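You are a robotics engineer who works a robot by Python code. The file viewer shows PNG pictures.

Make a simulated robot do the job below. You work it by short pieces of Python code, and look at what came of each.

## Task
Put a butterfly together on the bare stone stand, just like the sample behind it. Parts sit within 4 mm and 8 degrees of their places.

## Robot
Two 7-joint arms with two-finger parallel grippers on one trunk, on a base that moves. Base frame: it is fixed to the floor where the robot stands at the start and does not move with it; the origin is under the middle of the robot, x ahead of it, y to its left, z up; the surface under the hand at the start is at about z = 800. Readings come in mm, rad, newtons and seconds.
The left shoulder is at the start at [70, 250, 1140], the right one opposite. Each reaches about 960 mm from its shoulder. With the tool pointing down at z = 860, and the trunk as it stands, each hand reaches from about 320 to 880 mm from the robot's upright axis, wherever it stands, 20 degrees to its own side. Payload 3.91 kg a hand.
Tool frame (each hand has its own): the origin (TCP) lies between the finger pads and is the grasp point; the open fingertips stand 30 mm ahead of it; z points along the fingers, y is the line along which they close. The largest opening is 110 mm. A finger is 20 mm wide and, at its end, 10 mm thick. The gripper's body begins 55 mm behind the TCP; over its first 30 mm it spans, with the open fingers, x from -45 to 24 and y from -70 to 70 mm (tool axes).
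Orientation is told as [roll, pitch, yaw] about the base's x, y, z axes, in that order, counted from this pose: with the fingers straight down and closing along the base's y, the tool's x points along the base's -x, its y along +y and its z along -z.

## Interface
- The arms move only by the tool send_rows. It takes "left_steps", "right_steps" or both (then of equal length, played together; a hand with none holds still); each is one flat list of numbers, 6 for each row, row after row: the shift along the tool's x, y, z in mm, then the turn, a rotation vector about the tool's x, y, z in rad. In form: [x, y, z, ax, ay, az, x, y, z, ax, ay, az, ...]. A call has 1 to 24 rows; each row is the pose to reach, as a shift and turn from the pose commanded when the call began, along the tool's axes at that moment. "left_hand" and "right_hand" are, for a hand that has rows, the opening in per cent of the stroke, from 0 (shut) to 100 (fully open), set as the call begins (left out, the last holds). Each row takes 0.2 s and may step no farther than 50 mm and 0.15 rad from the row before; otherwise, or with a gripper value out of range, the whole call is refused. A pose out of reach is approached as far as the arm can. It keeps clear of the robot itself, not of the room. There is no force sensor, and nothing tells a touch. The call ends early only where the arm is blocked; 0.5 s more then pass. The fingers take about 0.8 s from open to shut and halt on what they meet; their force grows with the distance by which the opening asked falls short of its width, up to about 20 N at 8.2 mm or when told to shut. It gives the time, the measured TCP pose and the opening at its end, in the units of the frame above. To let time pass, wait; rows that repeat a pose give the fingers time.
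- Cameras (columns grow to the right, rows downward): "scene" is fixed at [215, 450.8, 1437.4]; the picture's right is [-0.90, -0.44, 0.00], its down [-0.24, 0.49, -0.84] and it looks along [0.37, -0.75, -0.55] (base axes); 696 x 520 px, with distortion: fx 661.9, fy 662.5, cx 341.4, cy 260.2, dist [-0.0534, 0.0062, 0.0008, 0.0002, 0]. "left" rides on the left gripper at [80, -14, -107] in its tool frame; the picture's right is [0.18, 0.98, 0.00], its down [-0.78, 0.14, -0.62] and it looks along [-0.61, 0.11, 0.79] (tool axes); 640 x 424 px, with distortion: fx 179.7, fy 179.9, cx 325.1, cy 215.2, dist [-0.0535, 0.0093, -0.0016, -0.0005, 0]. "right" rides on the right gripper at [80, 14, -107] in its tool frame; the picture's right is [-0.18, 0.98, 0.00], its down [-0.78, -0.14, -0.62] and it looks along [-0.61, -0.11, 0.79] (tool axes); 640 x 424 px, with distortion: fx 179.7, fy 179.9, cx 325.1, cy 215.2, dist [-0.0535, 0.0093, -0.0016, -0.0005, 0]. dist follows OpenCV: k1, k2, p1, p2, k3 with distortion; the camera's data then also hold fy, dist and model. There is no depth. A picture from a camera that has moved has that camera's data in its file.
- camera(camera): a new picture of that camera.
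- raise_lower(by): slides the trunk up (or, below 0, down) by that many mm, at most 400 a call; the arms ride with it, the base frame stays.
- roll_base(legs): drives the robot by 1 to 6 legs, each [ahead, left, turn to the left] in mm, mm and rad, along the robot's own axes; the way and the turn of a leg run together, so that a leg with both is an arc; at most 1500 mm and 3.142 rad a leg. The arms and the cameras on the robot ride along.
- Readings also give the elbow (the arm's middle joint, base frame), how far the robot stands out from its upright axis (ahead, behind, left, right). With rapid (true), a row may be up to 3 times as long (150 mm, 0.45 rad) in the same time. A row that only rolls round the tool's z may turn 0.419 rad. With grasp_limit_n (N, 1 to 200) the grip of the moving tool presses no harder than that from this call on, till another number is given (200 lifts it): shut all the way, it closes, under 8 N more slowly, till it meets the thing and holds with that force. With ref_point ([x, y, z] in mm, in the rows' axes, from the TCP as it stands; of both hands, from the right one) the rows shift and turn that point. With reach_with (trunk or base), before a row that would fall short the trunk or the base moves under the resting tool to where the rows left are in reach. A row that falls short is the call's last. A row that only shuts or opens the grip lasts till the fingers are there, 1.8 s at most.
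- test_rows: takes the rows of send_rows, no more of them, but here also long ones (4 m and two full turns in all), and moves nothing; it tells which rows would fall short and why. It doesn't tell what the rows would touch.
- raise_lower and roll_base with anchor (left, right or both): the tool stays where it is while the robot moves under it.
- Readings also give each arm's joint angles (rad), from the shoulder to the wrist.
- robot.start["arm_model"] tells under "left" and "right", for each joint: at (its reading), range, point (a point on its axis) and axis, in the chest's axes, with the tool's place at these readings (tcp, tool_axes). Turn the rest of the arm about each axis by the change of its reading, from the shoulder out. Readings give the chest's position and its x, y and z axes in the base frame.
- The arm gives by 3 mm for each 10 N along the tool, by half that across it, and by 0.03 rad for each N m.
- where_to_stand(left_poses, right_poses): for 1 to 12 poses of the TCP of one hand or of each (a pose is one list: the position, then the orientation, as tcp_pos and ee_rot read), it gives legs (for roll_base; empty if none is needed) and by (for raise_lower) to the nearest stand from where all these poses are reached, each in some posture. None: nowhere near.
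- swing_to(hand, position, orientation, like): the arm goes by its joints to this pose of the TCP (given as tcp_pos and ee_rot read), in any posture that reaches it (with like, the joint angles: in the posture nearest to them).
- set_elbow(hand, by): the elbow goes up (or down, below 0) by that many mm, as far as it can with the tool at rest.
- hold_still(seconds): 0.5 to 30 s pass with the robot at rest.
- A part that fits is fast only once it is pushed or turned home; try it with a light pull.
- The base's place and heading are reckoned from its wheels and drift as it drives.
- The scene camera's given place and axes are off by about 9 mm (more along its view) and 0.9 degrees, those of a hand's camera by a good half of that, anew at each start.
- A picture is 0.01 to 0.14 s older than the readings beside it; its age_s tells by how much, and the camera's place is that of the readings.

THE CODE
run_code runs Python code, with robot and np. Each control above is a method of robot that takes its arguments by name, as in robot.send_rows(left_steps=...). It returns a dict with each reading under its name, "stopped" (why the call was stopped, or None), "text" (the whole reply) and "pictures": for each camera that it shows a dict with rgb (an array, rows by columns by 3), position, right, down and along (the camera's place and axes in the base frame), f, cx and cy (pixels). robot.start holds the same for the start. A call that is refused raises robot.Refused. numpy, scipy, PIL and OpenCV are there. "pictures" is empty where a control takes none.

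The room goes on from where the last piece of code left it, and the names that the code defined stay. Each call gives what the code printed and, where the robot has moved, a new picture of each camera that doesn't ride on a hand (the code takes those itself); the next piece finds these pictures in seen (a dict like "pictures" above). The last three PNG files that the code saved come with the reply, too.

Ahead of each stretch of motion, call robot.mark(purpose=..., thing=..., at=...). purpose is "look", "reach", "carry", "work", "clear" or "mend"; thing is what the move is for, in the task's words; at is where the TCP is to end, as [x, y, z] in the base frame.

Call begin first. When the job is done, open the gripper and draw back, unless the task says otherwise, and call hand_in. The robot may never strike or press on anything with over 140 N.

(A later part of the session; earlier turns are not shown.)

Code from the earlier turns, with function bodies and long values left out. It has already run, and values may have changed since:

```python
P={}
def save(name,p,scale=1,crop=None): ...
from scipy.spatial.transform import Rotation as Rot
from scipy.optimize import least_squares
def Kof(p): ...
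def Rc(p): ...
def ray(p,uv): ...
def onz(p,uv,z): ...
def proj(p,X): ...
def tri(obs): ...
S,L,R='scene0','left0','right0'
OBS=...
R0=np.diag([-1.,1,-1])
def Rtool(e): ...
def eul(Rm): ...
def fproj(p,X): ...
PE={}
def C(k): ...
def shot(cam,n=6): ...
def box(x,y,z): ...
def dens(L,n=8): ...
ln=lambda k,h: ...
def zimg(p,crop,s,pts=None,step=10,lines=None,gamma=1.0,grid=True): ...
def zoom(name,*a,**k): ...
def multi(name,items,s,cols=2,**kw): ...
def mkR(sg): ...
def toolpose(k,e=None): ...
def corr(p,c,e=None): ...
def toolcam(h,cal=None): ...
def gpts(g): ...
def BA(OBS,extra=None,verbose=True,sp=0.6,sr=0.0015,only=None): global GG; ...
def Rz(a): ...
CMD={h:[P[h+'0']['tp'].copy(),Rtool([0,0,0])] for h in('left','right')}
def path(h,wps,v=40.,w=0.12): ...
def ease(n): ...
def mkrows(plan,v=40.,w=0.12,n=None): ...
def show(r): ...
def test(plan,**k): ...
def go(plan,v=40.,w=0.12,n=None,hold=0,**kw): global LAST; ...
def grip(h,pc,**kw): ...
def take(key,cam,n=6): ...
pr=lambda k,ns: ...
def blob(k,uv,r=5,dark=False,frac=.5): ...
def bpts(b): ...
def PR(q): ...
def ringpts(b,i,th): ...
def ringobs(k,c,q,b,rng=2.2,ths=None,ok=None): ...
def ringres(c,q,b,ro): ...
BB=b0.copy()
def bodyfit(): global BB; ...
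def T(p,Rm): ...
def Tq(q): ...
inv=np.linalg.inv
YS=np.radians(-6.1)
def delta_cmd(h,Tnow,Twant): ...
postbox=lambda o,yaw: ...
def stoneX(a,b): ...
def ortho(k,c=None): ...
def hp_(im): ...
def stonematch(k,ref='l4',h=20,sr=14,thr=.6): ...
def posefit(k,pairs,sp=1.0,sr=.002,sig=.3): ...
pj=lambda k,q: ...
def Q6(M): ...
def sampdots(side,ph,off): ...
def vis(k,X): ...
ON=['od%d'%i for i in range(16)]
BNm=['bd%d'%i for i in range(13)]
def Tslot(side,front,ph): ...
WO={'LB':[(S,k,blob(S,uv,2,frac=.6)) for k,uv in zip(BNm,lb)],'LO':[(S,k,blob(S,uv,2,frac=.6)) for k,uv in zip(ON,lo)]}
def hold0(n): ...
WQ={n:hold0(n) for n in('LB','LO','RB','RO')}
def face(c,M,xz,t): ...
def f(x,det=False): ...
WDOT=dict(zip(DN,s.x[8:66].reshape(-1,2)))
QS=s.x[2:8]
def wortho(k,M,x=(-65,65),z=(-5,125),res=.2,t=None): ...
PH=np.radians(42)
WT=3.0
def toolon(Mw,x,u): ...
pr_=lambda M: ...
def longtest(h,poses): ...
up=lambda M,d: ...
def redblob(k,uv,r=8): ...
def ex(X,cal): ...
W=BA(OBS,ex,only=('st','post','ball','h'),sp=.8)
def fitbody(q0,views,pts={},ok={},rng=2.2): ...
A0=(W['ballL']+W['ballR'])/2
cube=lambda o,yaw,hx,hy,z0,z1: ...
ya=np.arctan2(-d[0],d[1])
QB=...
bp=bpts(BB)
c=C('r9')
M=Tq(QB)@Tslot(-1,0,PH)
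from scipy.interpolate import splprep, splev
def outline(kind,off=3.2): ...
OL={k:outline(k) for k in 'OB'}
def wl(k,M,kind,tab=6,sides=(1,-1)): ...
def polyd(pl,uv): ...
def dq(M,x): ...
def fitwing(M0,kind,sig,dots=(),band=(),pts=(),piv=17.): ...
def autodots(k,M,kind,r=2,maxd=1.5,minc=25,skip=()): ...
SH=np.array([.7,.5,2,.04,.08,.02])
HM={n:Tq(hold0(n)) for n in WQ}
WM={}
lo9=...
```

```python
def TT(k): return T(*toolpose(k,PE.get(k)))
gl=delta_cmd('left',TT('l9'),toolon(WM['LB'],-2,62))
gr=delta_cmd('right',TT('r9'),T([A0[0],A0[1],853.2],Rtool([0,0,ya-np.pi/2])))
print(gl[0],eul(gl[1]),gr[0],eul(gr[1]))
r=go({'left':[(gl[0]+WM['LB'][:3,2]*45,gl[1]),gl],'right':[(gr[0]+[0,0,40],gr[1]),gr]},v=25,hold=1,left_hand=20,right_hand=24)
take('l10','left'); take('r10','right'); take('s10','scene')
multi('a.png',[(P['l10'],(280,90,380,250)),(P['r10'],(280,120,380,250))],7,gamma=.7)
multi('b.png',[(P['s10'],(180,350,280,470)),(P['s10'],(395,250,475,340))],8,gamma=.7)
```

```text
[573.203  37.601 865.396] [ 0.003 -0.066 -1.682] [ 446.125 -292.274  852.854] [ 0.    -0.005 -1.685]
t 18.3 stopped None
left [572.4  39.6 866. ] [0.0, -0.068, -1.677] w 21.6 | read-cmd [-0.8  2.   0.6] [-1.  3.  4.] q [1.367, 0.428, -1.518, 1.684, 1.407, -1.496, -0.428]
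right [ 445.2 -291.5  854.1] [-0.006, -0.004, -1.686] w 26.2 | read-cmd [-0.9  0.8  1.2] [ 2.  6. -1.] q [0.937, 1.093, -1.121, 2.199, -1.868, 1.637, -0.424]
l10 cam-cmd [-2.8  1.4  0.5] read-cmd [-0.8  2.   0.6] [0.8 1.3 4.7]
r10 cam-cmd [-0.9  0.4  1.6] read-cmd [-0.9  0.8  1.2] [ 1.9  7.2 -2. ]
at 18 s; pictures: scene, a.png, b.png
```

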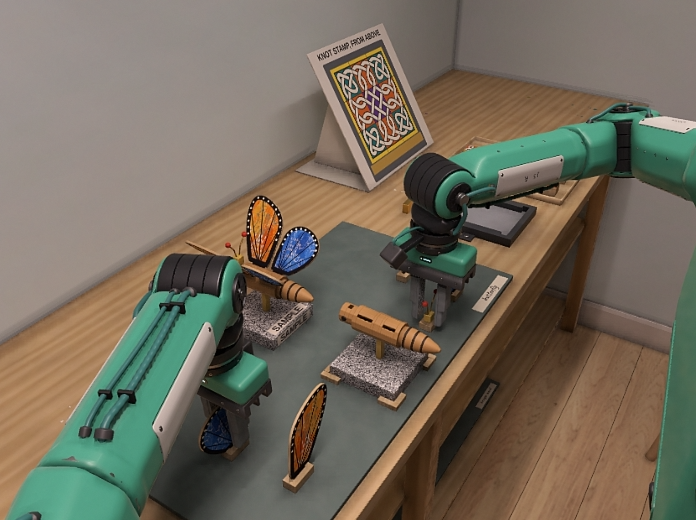

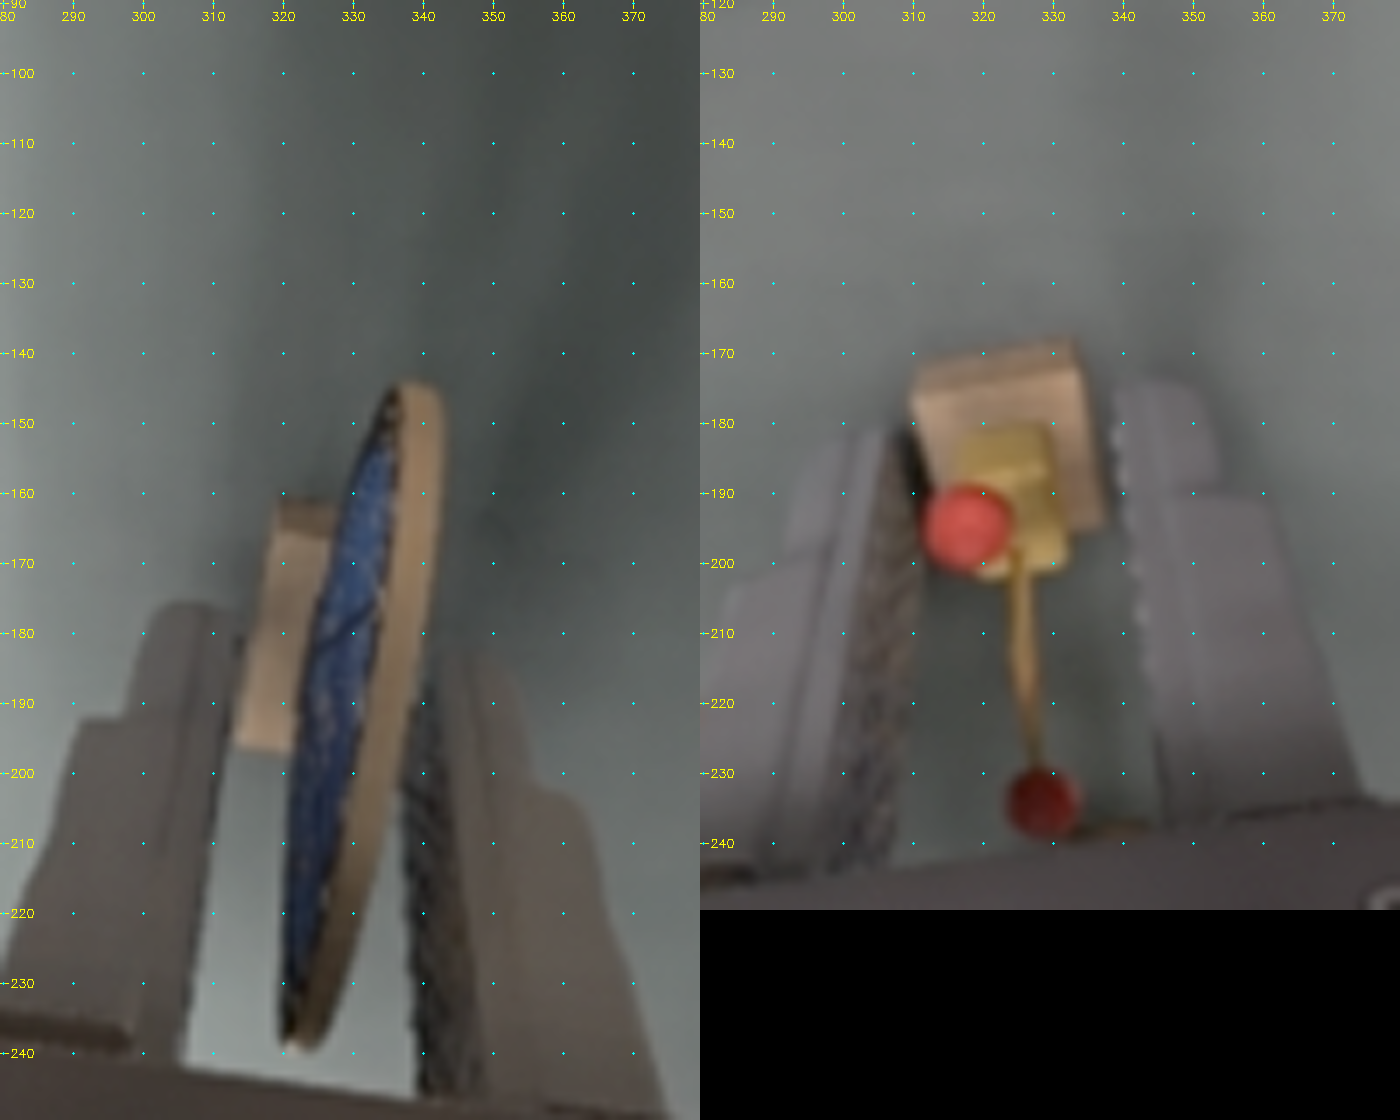

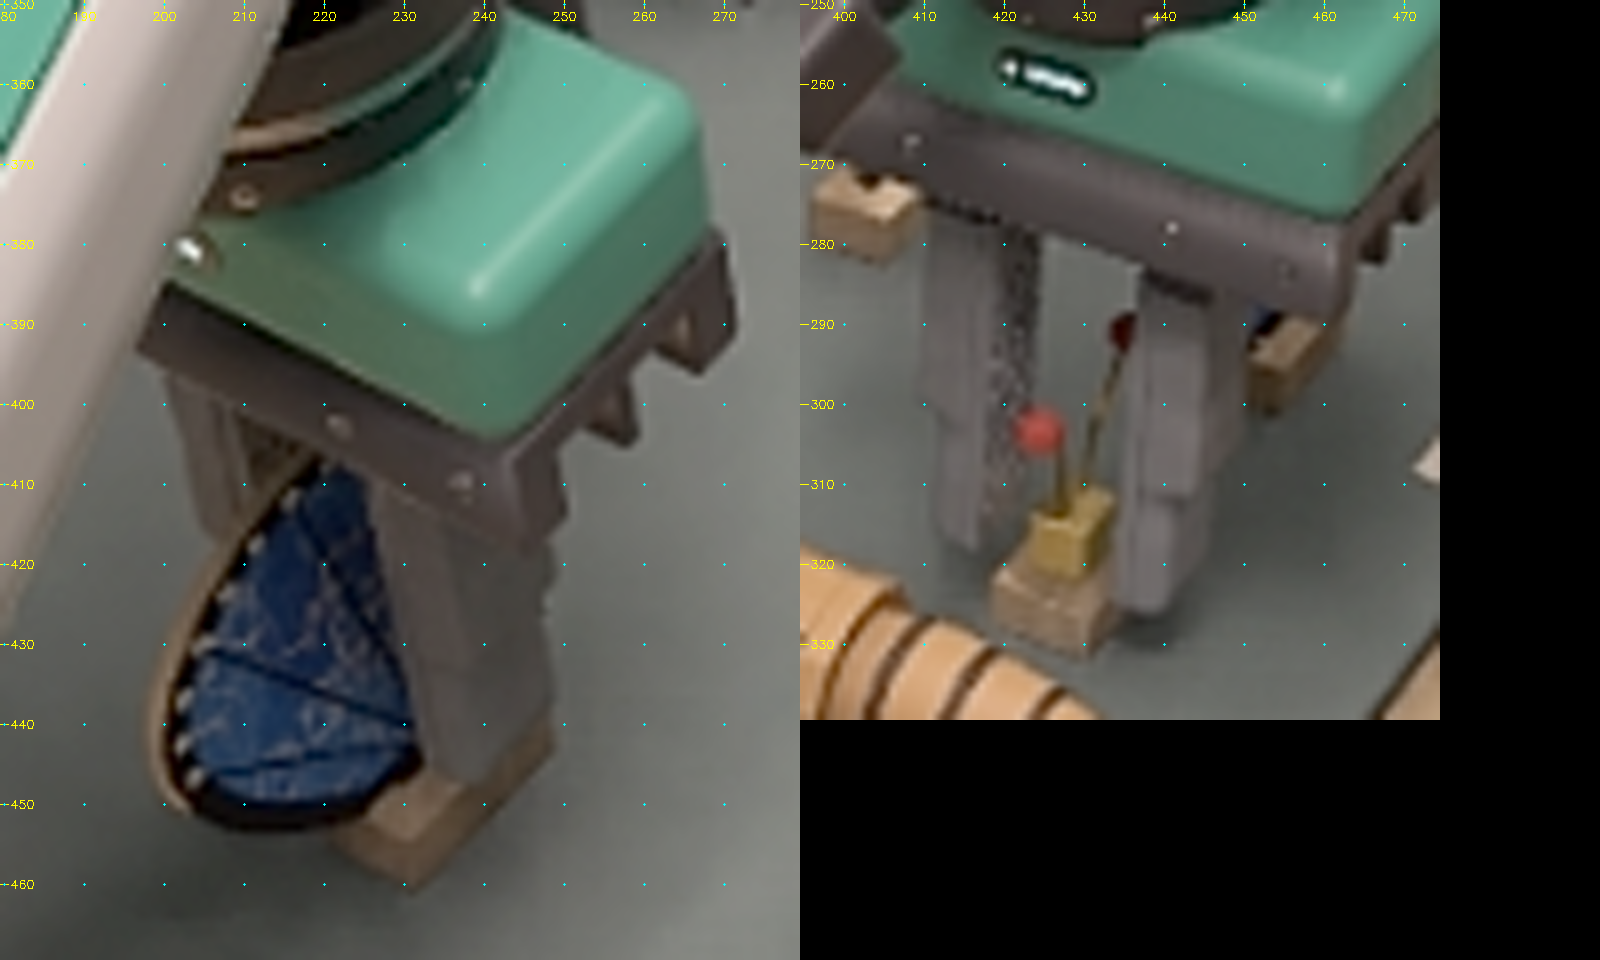

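```python
Tr10=posefit('r10',[(W['ballL'],redblob('r10',(317.7,195),10)),(W['ballR'],(328.3,234.3)),(W['hA_NL'],(309.8,176))])
print('balls mid in tool',(inv(Tr10)@np.r_[A0,1])[:3])
Tl10=posefit('l10',[(W['hLB_NL'],(318.7,165)),(W['hLB_NR'],(313,196))])
print('wing in tool',Q6(T([0,0,0],R0)@inv(Tl10)@WM['LB']))
r=go({h:[tuple(CMD[h])] for h in CMD},n=1,left_hand=0,right_hand=0)
take('l11','left'); take('r11','right'); take('s11','scene')
multi('a.png',[(P['l11'],(280,120,380,250)),(P['r11'],(280,120,380,250))],7,gamma=.7)
multi('b.png',[(P['s11'],(180,380,280,470)),(P['s11'],(395,260,475,340))],8,gamma=.7)
```

```text
r10 n 3 rms 0.2 e [-0.11  0.84 -1.02] [-0.3  0.3 -0.3] tool [ 445.1  -290.86  853.25] [-0.007 -0.005 -1.687] true-cmd [-1.02  1.41  0.4 ]
balls mid in tool [-0.681 -0.769 -8.332]
l10 n 2 rms 0.29 e [-0.35 -0.47 -0.39] [0.1 0.  0.2] tool [571.08  38.85 865.56] [ 0.001 -0.066 -1.677] true-cmd [-2.12  1.25  0.16]
wing in tool [  1.674  -0.219 -61.47   -0.      0.001  -0.   ]
t 18.9 stopped None
left [572.5  39.6 866.2] [0.0, -0.068, -1.677] w 2.6 | read-cmd [-0.7  2.   0.8] [-1.  3.  4.] q [1.368, 0.426, -1.518, 1.681, 1.408, -1.497, -0.429]
right [ 444.7 -291.5  853.8] [0.0, -0.004, -1.686] w 11.0 | read-cmd [-1.4  0.8  0.9] [ 1.  0. -1.] q [0.935, 1.094, -1.121, 2.203, -1.874, 1.634, -0.422]
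l11 cam-cmd [-2.5  1.5  0.7] read-cmd [-0.7  2.   0.8] [1.5 2.7 4.5]
r11 cam-cmd [-1.1  1.1  0.6] read-cmd [-1.4  0.8  0.9] [ 1.1  0.2 -1.7]
at 19 s; pictures: scene, a.png, b.png
```

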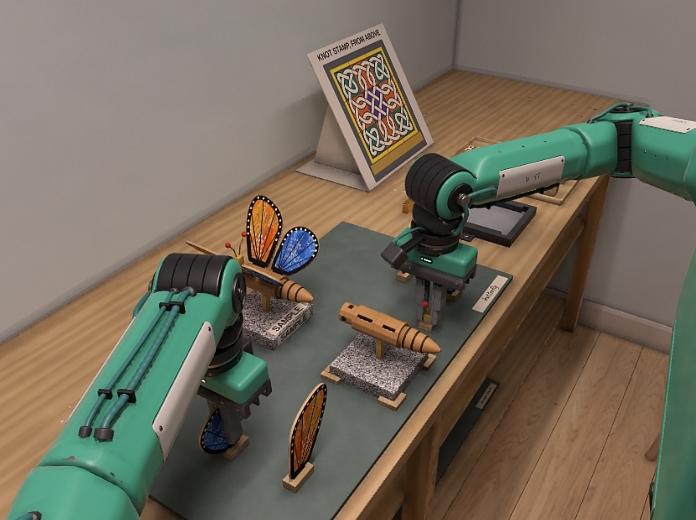

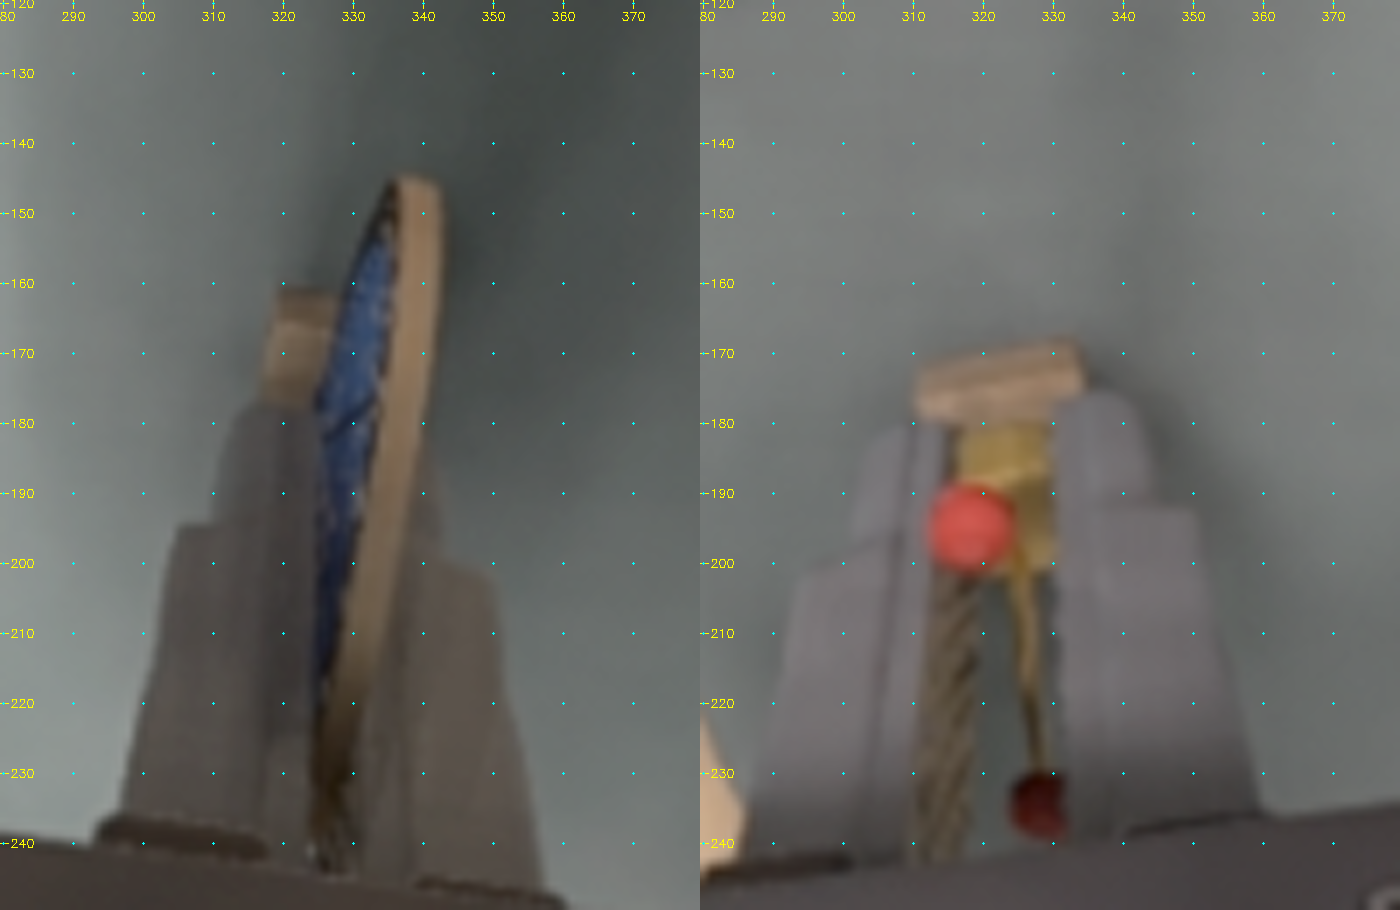

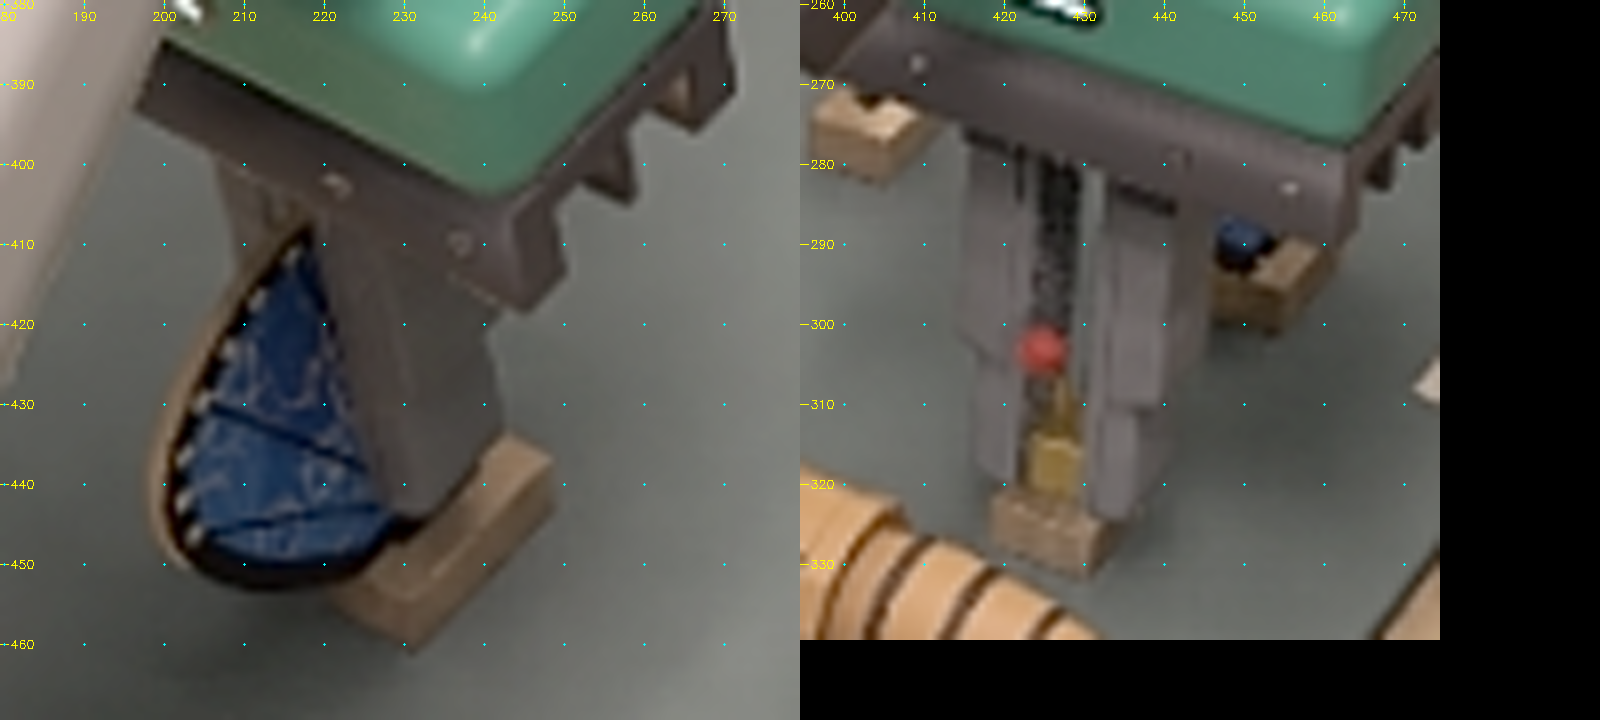

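```python
PE['r11']=PE['r10']; PE['l11']=PE['l10']
Tr11=posefit('r11',[(W['ballL'],redblob('r11',(318,195),10)),(W['hA_NL'],(310.2,176))])
MA=T(A0,Rz(ya)); HA=inv(Tr11)@MA; print('antenna in tool',HA[:3,3])
HW={'LB':inv(TT('l11'))@WM['LB']}
ZA=54.3
want=Tq(QB)@T([46.1,0,ZA+20],np.eye(3))
gr=delta_cmd('right',MA,want); p,Rm=CMD['right']; pl,Rl=CMD['left']; print(gr[0],eul(gr[1]))
robot.mark(purpose='carry',thing='antennae',at=[518,-179,930])
plan={'right':[(p+[0,0,14],Rm),(p+[1,1,45],Rm),([478,-252,960],gr[1]),(gr[0]+[-4,-10,16],gr[1]),gr],
      'left':[(pl+[0,.5,14],Rl),(pl+[0,1,45],Rl),(pl+[0,1,52],Rl)]}
r=go(plan,v=28,hold=1)
take('l12','left'); take('r12','right'); take('s12','scene')
save('a.png',P['r12'],2)
multi('b.png',[(P['s12'],(180,340,280,470)),(P['s12'],(315,245,395,340))],8,gamma=.7)
```

```text
r11 n 2 rms 0.29 e [ 0.01  0.55 -0.47] [-0.3  0.8 -0. ] tool [ 444.85 -290.8   853.15] [-0.001 -0.005 -1.687] true-cmd [-1.27  1.48  0.29]
antenna in tool [-0.718 -0.458 -8.437]
[ 519.378 -178.823  949.47 ] [ 0.018 -0.016 -1.678]
t 21.1 stopped None
left [573.3  39.9 918.6] [0.0, -0.068, -1.677] w 2.6 | read-cmd [0.1 1.3 1.2] [-1.  3.  4.] q [1.435, 0.431, -1.466, 1.703, 1.477, -1.571, -0.414]
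right [ 519.1 -178.   950.1] [0.021, -0.015, -1.678] w 10.9 | read-cmd [-0.3  0.8  0.6] [ 1. -3.  0.] q [1.353, 0.756, -1.297, 2.012, -1.691, 1.758, -0.241]
l12 cam-cmd [-2.1  1.8  0.7] read-cmd [0.1 1.3 1.2] [-0.7  2.8  5.6]
r12 cam-cmd [1.6 1.3 1.7] read-cmd [-0.3  0.8  0.6] [ 0.6 -2.6 -1.7]
at 21 s; pictures: scene, a.png, b.png
```

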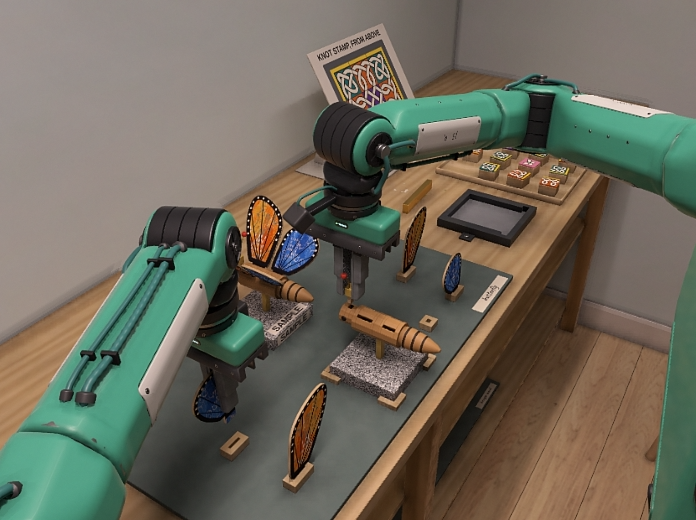

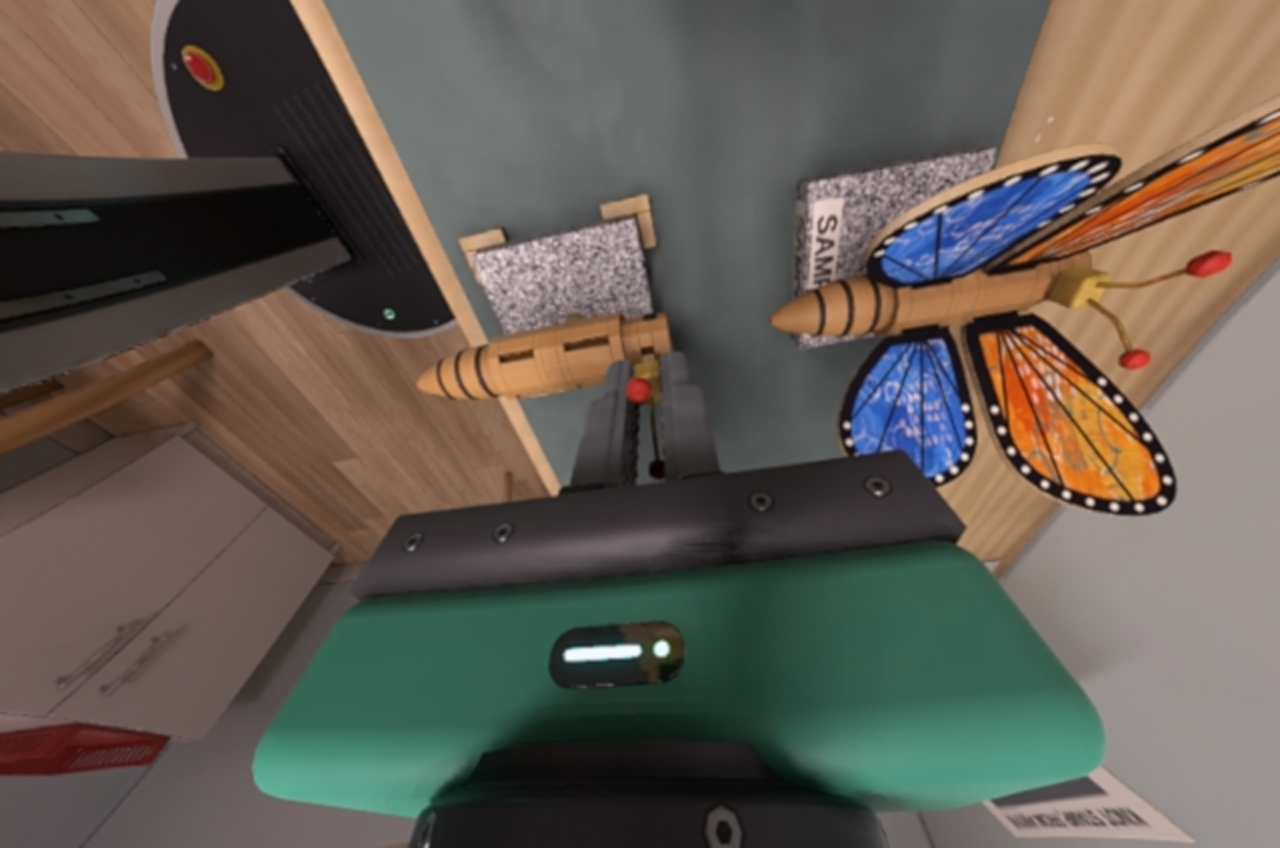

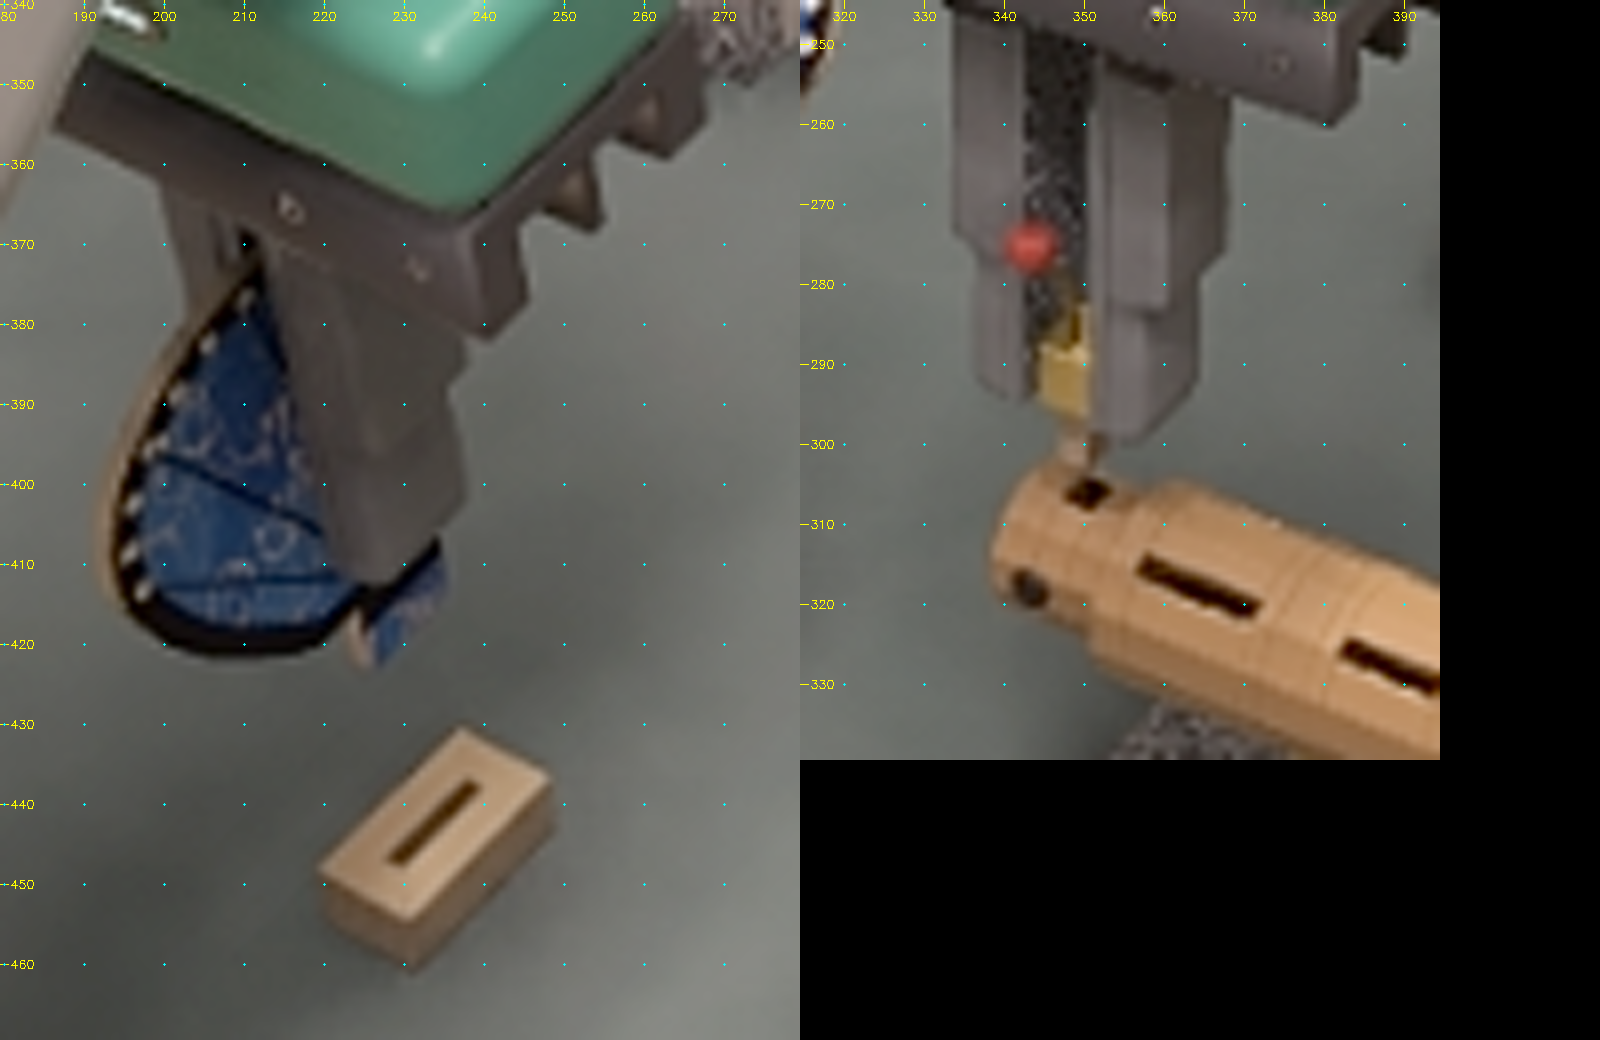

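```python
m=stonematch('r12')+stonematch('r12','l5'); md=np.median([a[3] for a in m],0); m=[a for a in m if np.linalg.norm(a[3]-md)<.8]; print(md)
Tr12=posefit('r12',m+[(W['brFL'],fproj(C('r12'),W['brFL'])[0])][:0])
MA12=Tr12@HA; print('antenna in body frame',Q6(inv(Tq(QB))@MA12))
ballsL=lambda M:np.array([[0,17.95,0],[0,-17.95,0]])@M[:3,:3].T+M[:3,3]
for k,uv in(('r12',(318,195)),('s12',(343,275.5))): print(k,fproj(C(k),ballsL(MA12))[0],redblob(k,uv,8))
ro=ringobs('r12',C('r12'),QB,BB); print('rings',ringres(C('r12'),QB,BB,ro).mean())
def boxM(k,M,x,y,z): return [fproj(C(k),dens(g,3)@M[:3,:3].T+M[:3,3]) for g in box(x,y,z)]
ln=lambda k:boxM(k,MA12,(-2.5,2.5),(-3.5,3.5),(-52,-40))+boxM(k,Tq(QB),(43.1,49.1),(-4,4),(13,13.01))
bpw=np.array([bp[k] for k in bp if k[1]=='L' and k[2]!='m' and k[-1]!='c' and len(k)==4])@PR(QB).T+QB[:3]
multi('a.png',[(P['r12'],(303,155,343,205)),(P['r12'],(303,155,343,205),{'lines':ln('r12')}),(P['s12'],(335,280,365,320),{'s':18}),(P['s12'],(335,280,365,320),{'s':18,'lines':ln('s12')})],16,gamma=.7)
multi('b.png',[(P['r12'],(235,150,340,200),{'pts':vis('r12',bpw)})],16,gamma=.7,cols=1)
```

```text
[ 1.604 -0.611  0.   ]
r12 n 50 rms 0.04 e [-1.76  0.5  -0.47] [ 0.1  0.1 -0.1] tool [ 518.3  -177.27  950.16] [ 0.021 -0.015 -1.68 ] true-cmd [-1.07  1.55  0.69]
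antenna in body frame [46.283  0.096 74.729  0.    -0.003 -0.   ]
r12 [318.579 194.654] (np.float64(318.8234536082474), np.float64(194.77074742268042))
s12 [343.767 275.206] (np.float64(343.40115062761504), np.float64(275.4137029288703))
rings -0.08967109263034759
Traceback (most recent call last):
  File "code43", line 10, in <module>
    bpw=np.array([bp[k] for k in bp if k[1]=='L' and k[2]!='m' and k[-1]!='c' and len(k)==4])@PR(QB).T+QB[:3]
                                                     ~^^^
IndexError: string index out of range
at 21 s; pictures: none, as the robot has not moved
```

```python
bpw=np.array([bp[k] for k in bp if len(k)==4 and k[1]=='L' and k[2]!='m' and k[-1]!='c'])@PR(QB).T+QB[:3]
multi('a.png',[(P['r12'],(303,155,343,205)),(P['r12'],(303,155,343,205),{'lines':ln('r12')}),(P['s12'],(335,280,365,320),{'s':18}),(P['s12'],(335,280,365,320),{'s':18,'lines':ln('s12')})],16,gamma=.7)
multi('b.png',[(P['r12'],(235,150,340,200),{'pts':vis('r12',bpw)})],16,gamma=.7,cols=1)
for n,uv in(('sballL',(604,132)),('sballR',(567.5,179.3))):
    OBS[n]['r12']=redblob('r12',uv,14); X,e=tri([(C(k),u) for k,u in OBS[n].items()]); print(n,X,e,(X-QS[:3])@PR(QS))
```

```text
sballL [ 714.289 -182.252  938.342] [0.5, 0.2, 0.6] [45.572 18.173 55.895]
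sballR [ 710.185 -217.738  938.381] [0.5, 0.1, 0.6] [ 45.361 -17.549  55.987]
at 21 s; pictures: a.png, b.png
```

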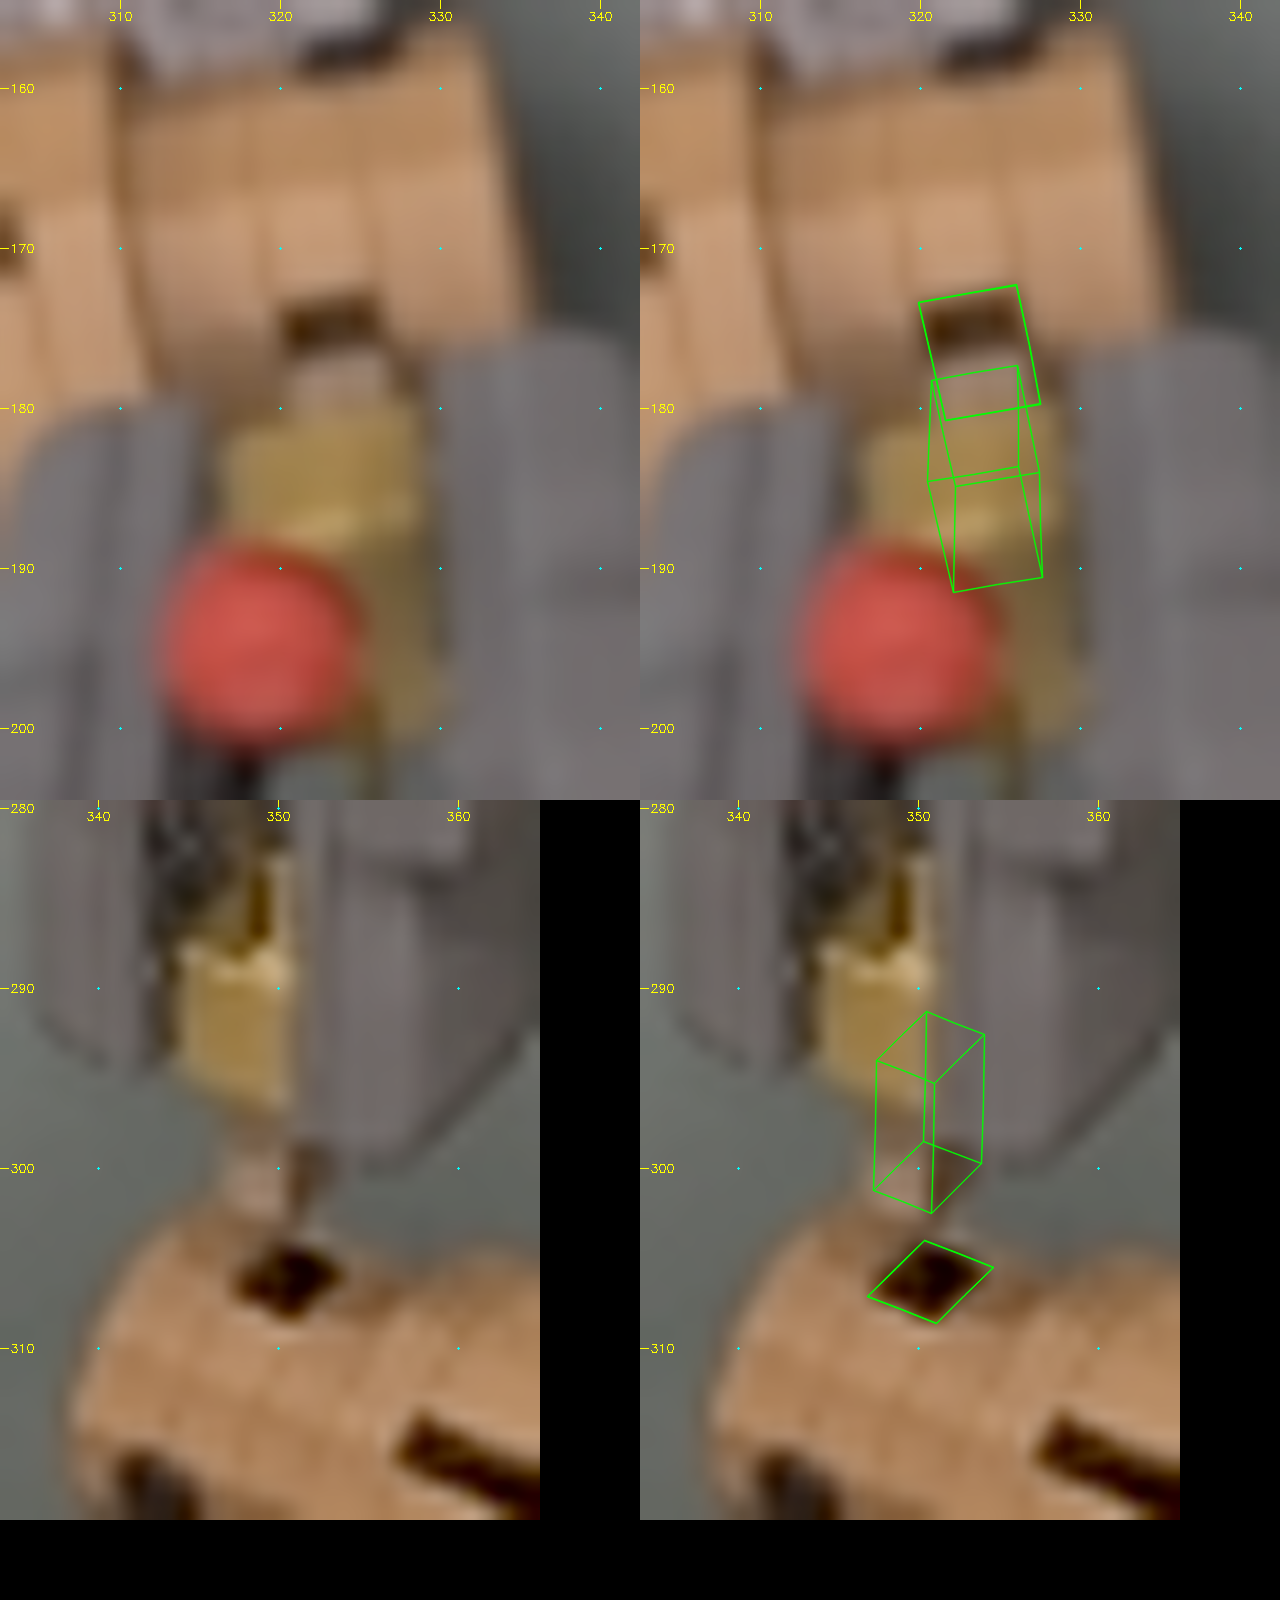

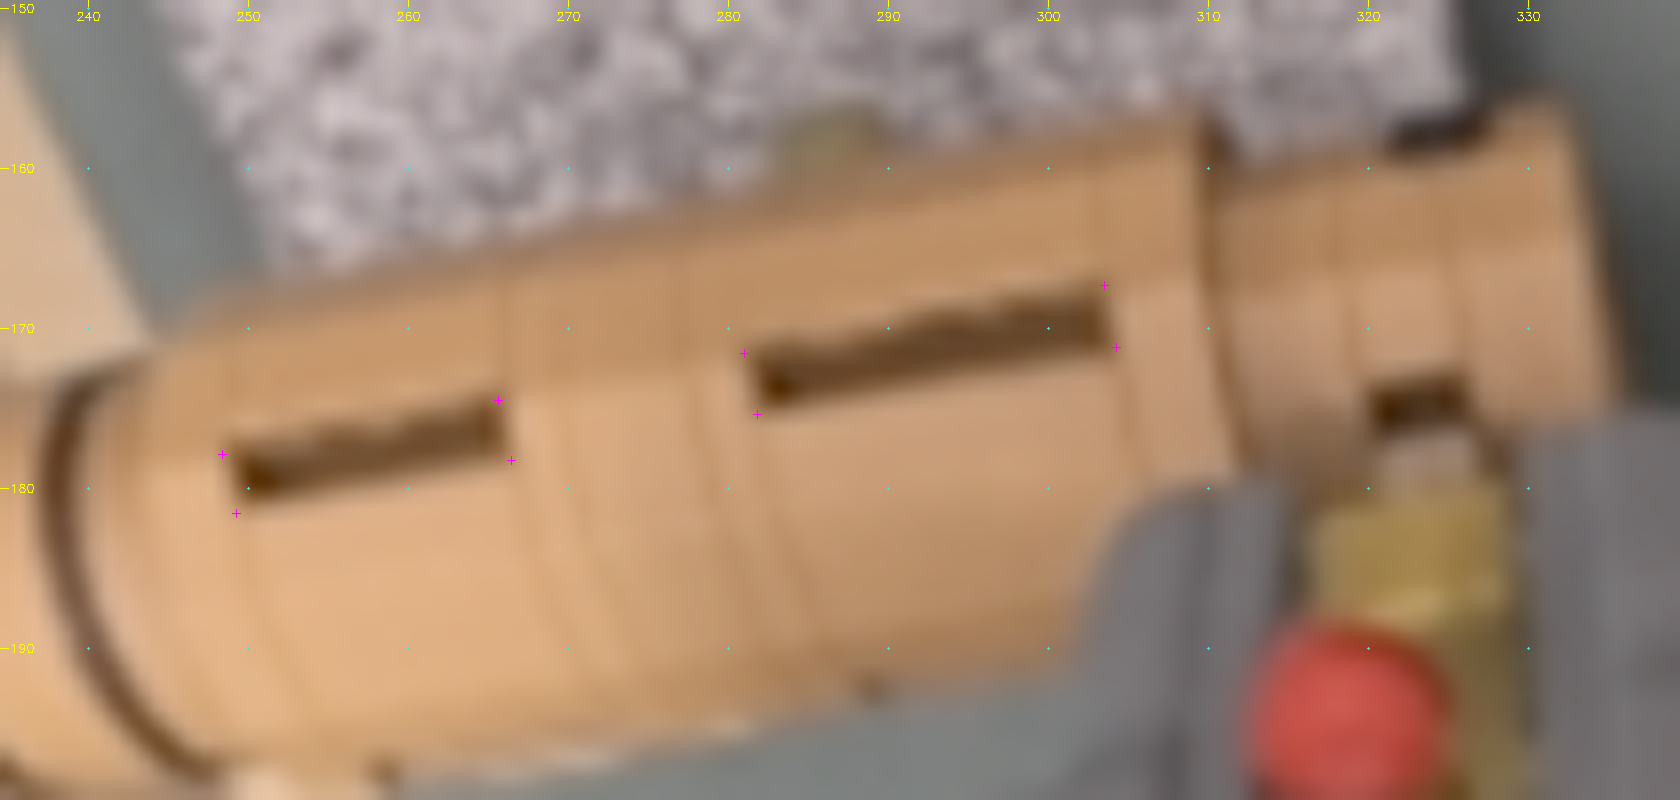

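```python
robot.mark(purpose='work',thing='antennae into the head',at=[518,-179,929])
gr=delta_cmd('right',MA12,Tq(QB)@T([46.2,-.1,52.5],np.eye(3)))
r=go({'right':[gr]},n=6,hold=1)
take('r13','right'); take('s13','scene')
def stonepose(k,refs=('l4','l5'),**kw):
    m=sum([stonematch(k,rf,**kw) for rf in refs],[]); md=np.median([a[3] for a in m],0); m=[a for a in m if np.linalg.norm(a[3]-md)<1.0]; return posefit(k,m)
Tr13=stonepose('r13'); MA13=Tr13@HA
QB13=fitbody(QB,['s13','r13'])
print('antenna in body frame',Q6(inv(Tq(QB13))@MA13))
for k in('r13','s13'): u=fproj(C(k),ballsL(MA13))[0]; print(k,u,redblob(k,u,8))
multi('a.png',[(P['r13'],(240,145,345,215),{'s':9}),(P['s13'],(330,275,400,335),{'s':13})],16,gamma=.7)
```

```text
t 22.6 stopped None
left [573.3  40.  918.4] [0.0, -0.068, -1.677] w 2.6 | read-cmd [0.1 1.4 1. ] [-1.  3.  4.] q [1.433, 0.431, -1.466, 1.703, 1.477, -1.571, -0.414]
right [ 519.9 -179.4  930.1] [0.019, -0.017, -1.68] w 10.9 | read-cmd [ 0.3 -0.1  2.9] [-1. -4. -2.] q [1.323, 0.757, -1.314, 2.009, -1.726, 1.733, -0.248]
r13 cam-cmd [0.8 0.5 3.9] read-cmd [ 0.3 -0.1  2.9] [-1.9 -3.8 -4.4]
r13 n 50 rms 0.05 e [-1.27  1.14 -0.28] [0.2 0.2 0.4] tool [ 518.87 -177.97  930.35] [ 0.019 -0.017 -1.682] true-cmd [-0.75  1.31  3.11]
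body [ 473.12  -174.219  882.639   -0.011    0.034   -0.122] {'s13': (36, -0.0, 0.09), 'r13': (35, -0.01, 0.17)}
antenna in body frame [43.33   0.663 57.661 -0.003 -0.054  0.013]
r13 [318.579 194.654] (np.float64(318.81514447884416), np.float64(194.75219298245614))
s13 [343.564 287.583] (np.float64(343.20919421487605), np.float64(287.7665289256198))
at 23 s; pictures: scene, a.png
```

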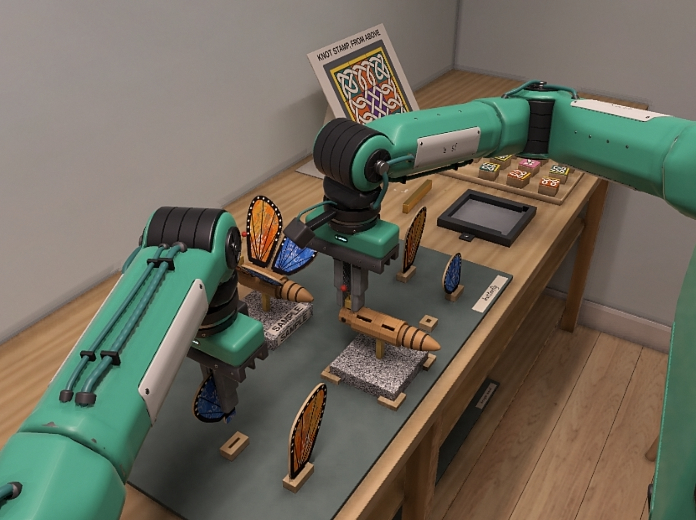

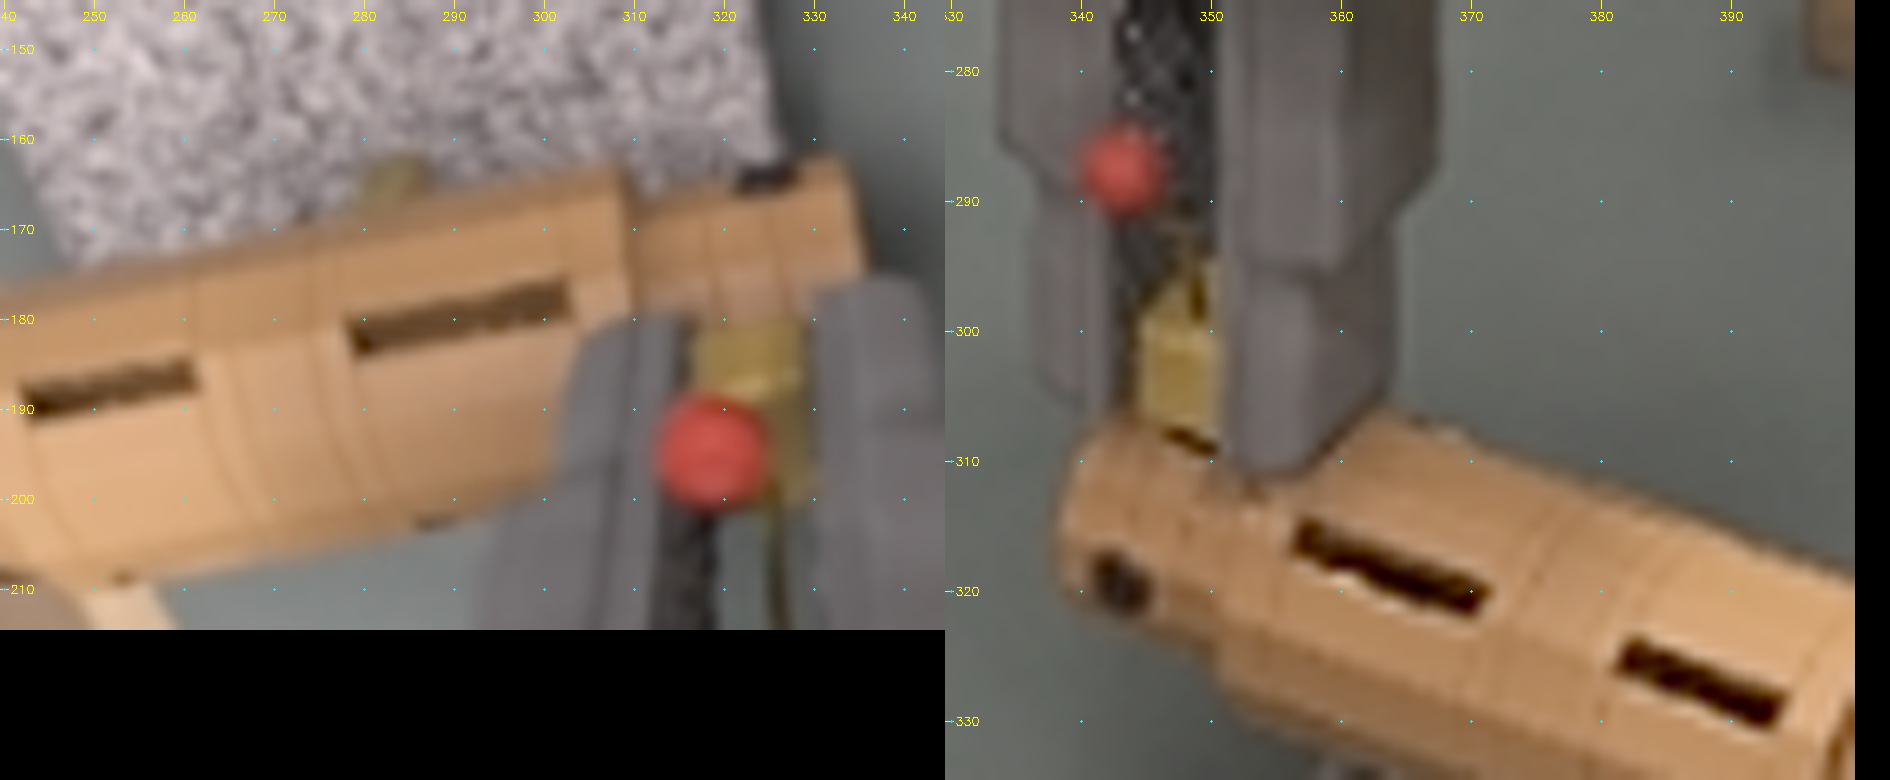

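```python
gr=delta_cmd('right',MA13,Tq(QB13)@T([45.9,.3,54.6],Rot.from_euler('xyz',[0,-.005,.008]).as_matrix()))
print(gr[0]-CMD['right'][0])
r=go({'right':[gr]},n=3,hold=1)
take('r14','right'); take('s14','scene')
Tr14=stonepose('r14'); MA14=Tr14@HA
QB14=fitbody(QB13,['s14','r14'])
print('antenna in body frame',Q6(inv(Tq(QB14))@MA14))
for k in('r14','s14'): u=fproj(C(k),ballsL(MA14))[0]; print(k,u,redblob(k,u,8))
multi('a.png',[(P['r14'],(240,145,345,215),{'s':9}),(P['s14'],(330,275,400,335),{'s':13})],16,gamma=.7)
```

```text
[ 1.84  -0.61  -3.204]
t 23.5 stopped None
left [573.3  40.3 918.5] [0.0, -0.068, -1.677] w 2.6 | read-cmd [0.1 1.7 1.1] [-1.  3.  4.] q [1.433, 0.431, -1.468, 1.703, 1.477, -1.571, -0.414]
right [ 521.3 -178.1  929.9] [-0.031, -0.013, -1.681] w 11.0 | read-cmd [-0.2  1.8  5.9] [ 0. -2.  2.] q [1.319, 0.75, -1.309, 1.972, -1.684, 1.742, -0.269]
r14 cam-cmd [1.4 1.2 5.8] read-cmd [-0.2  1.8  5.9] [ 0.3 -2.5  0.8]
r14 n 47 rms 0.05 e [-0.97  0.02 -0.91] [-0.1 -0.2  0.3] tool [ 521.09 -178.35  928.96] [-0.031 -0.013 -1.682] true-cmd [-0.37  1.54  4.92]
body [ 473.304 -174.502  882.534   -0.011    0.06    -0.126] {'s14': (36, 0.0, 0.09), 'r14': (36, -0.01, 0.17)}
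antenna in body frame [44.343  0.932 57.644  0.001 -0.03   0.016]
r14 [318.579 194.654] (np.float64(318.81618400820093), np.float64(194.77389800102512))
s14 [341.877 287.69 ] (np.float64(341.8149585921325), np.float64(287.97696687370603))
at 24 s; pictures: scene, a.png
```

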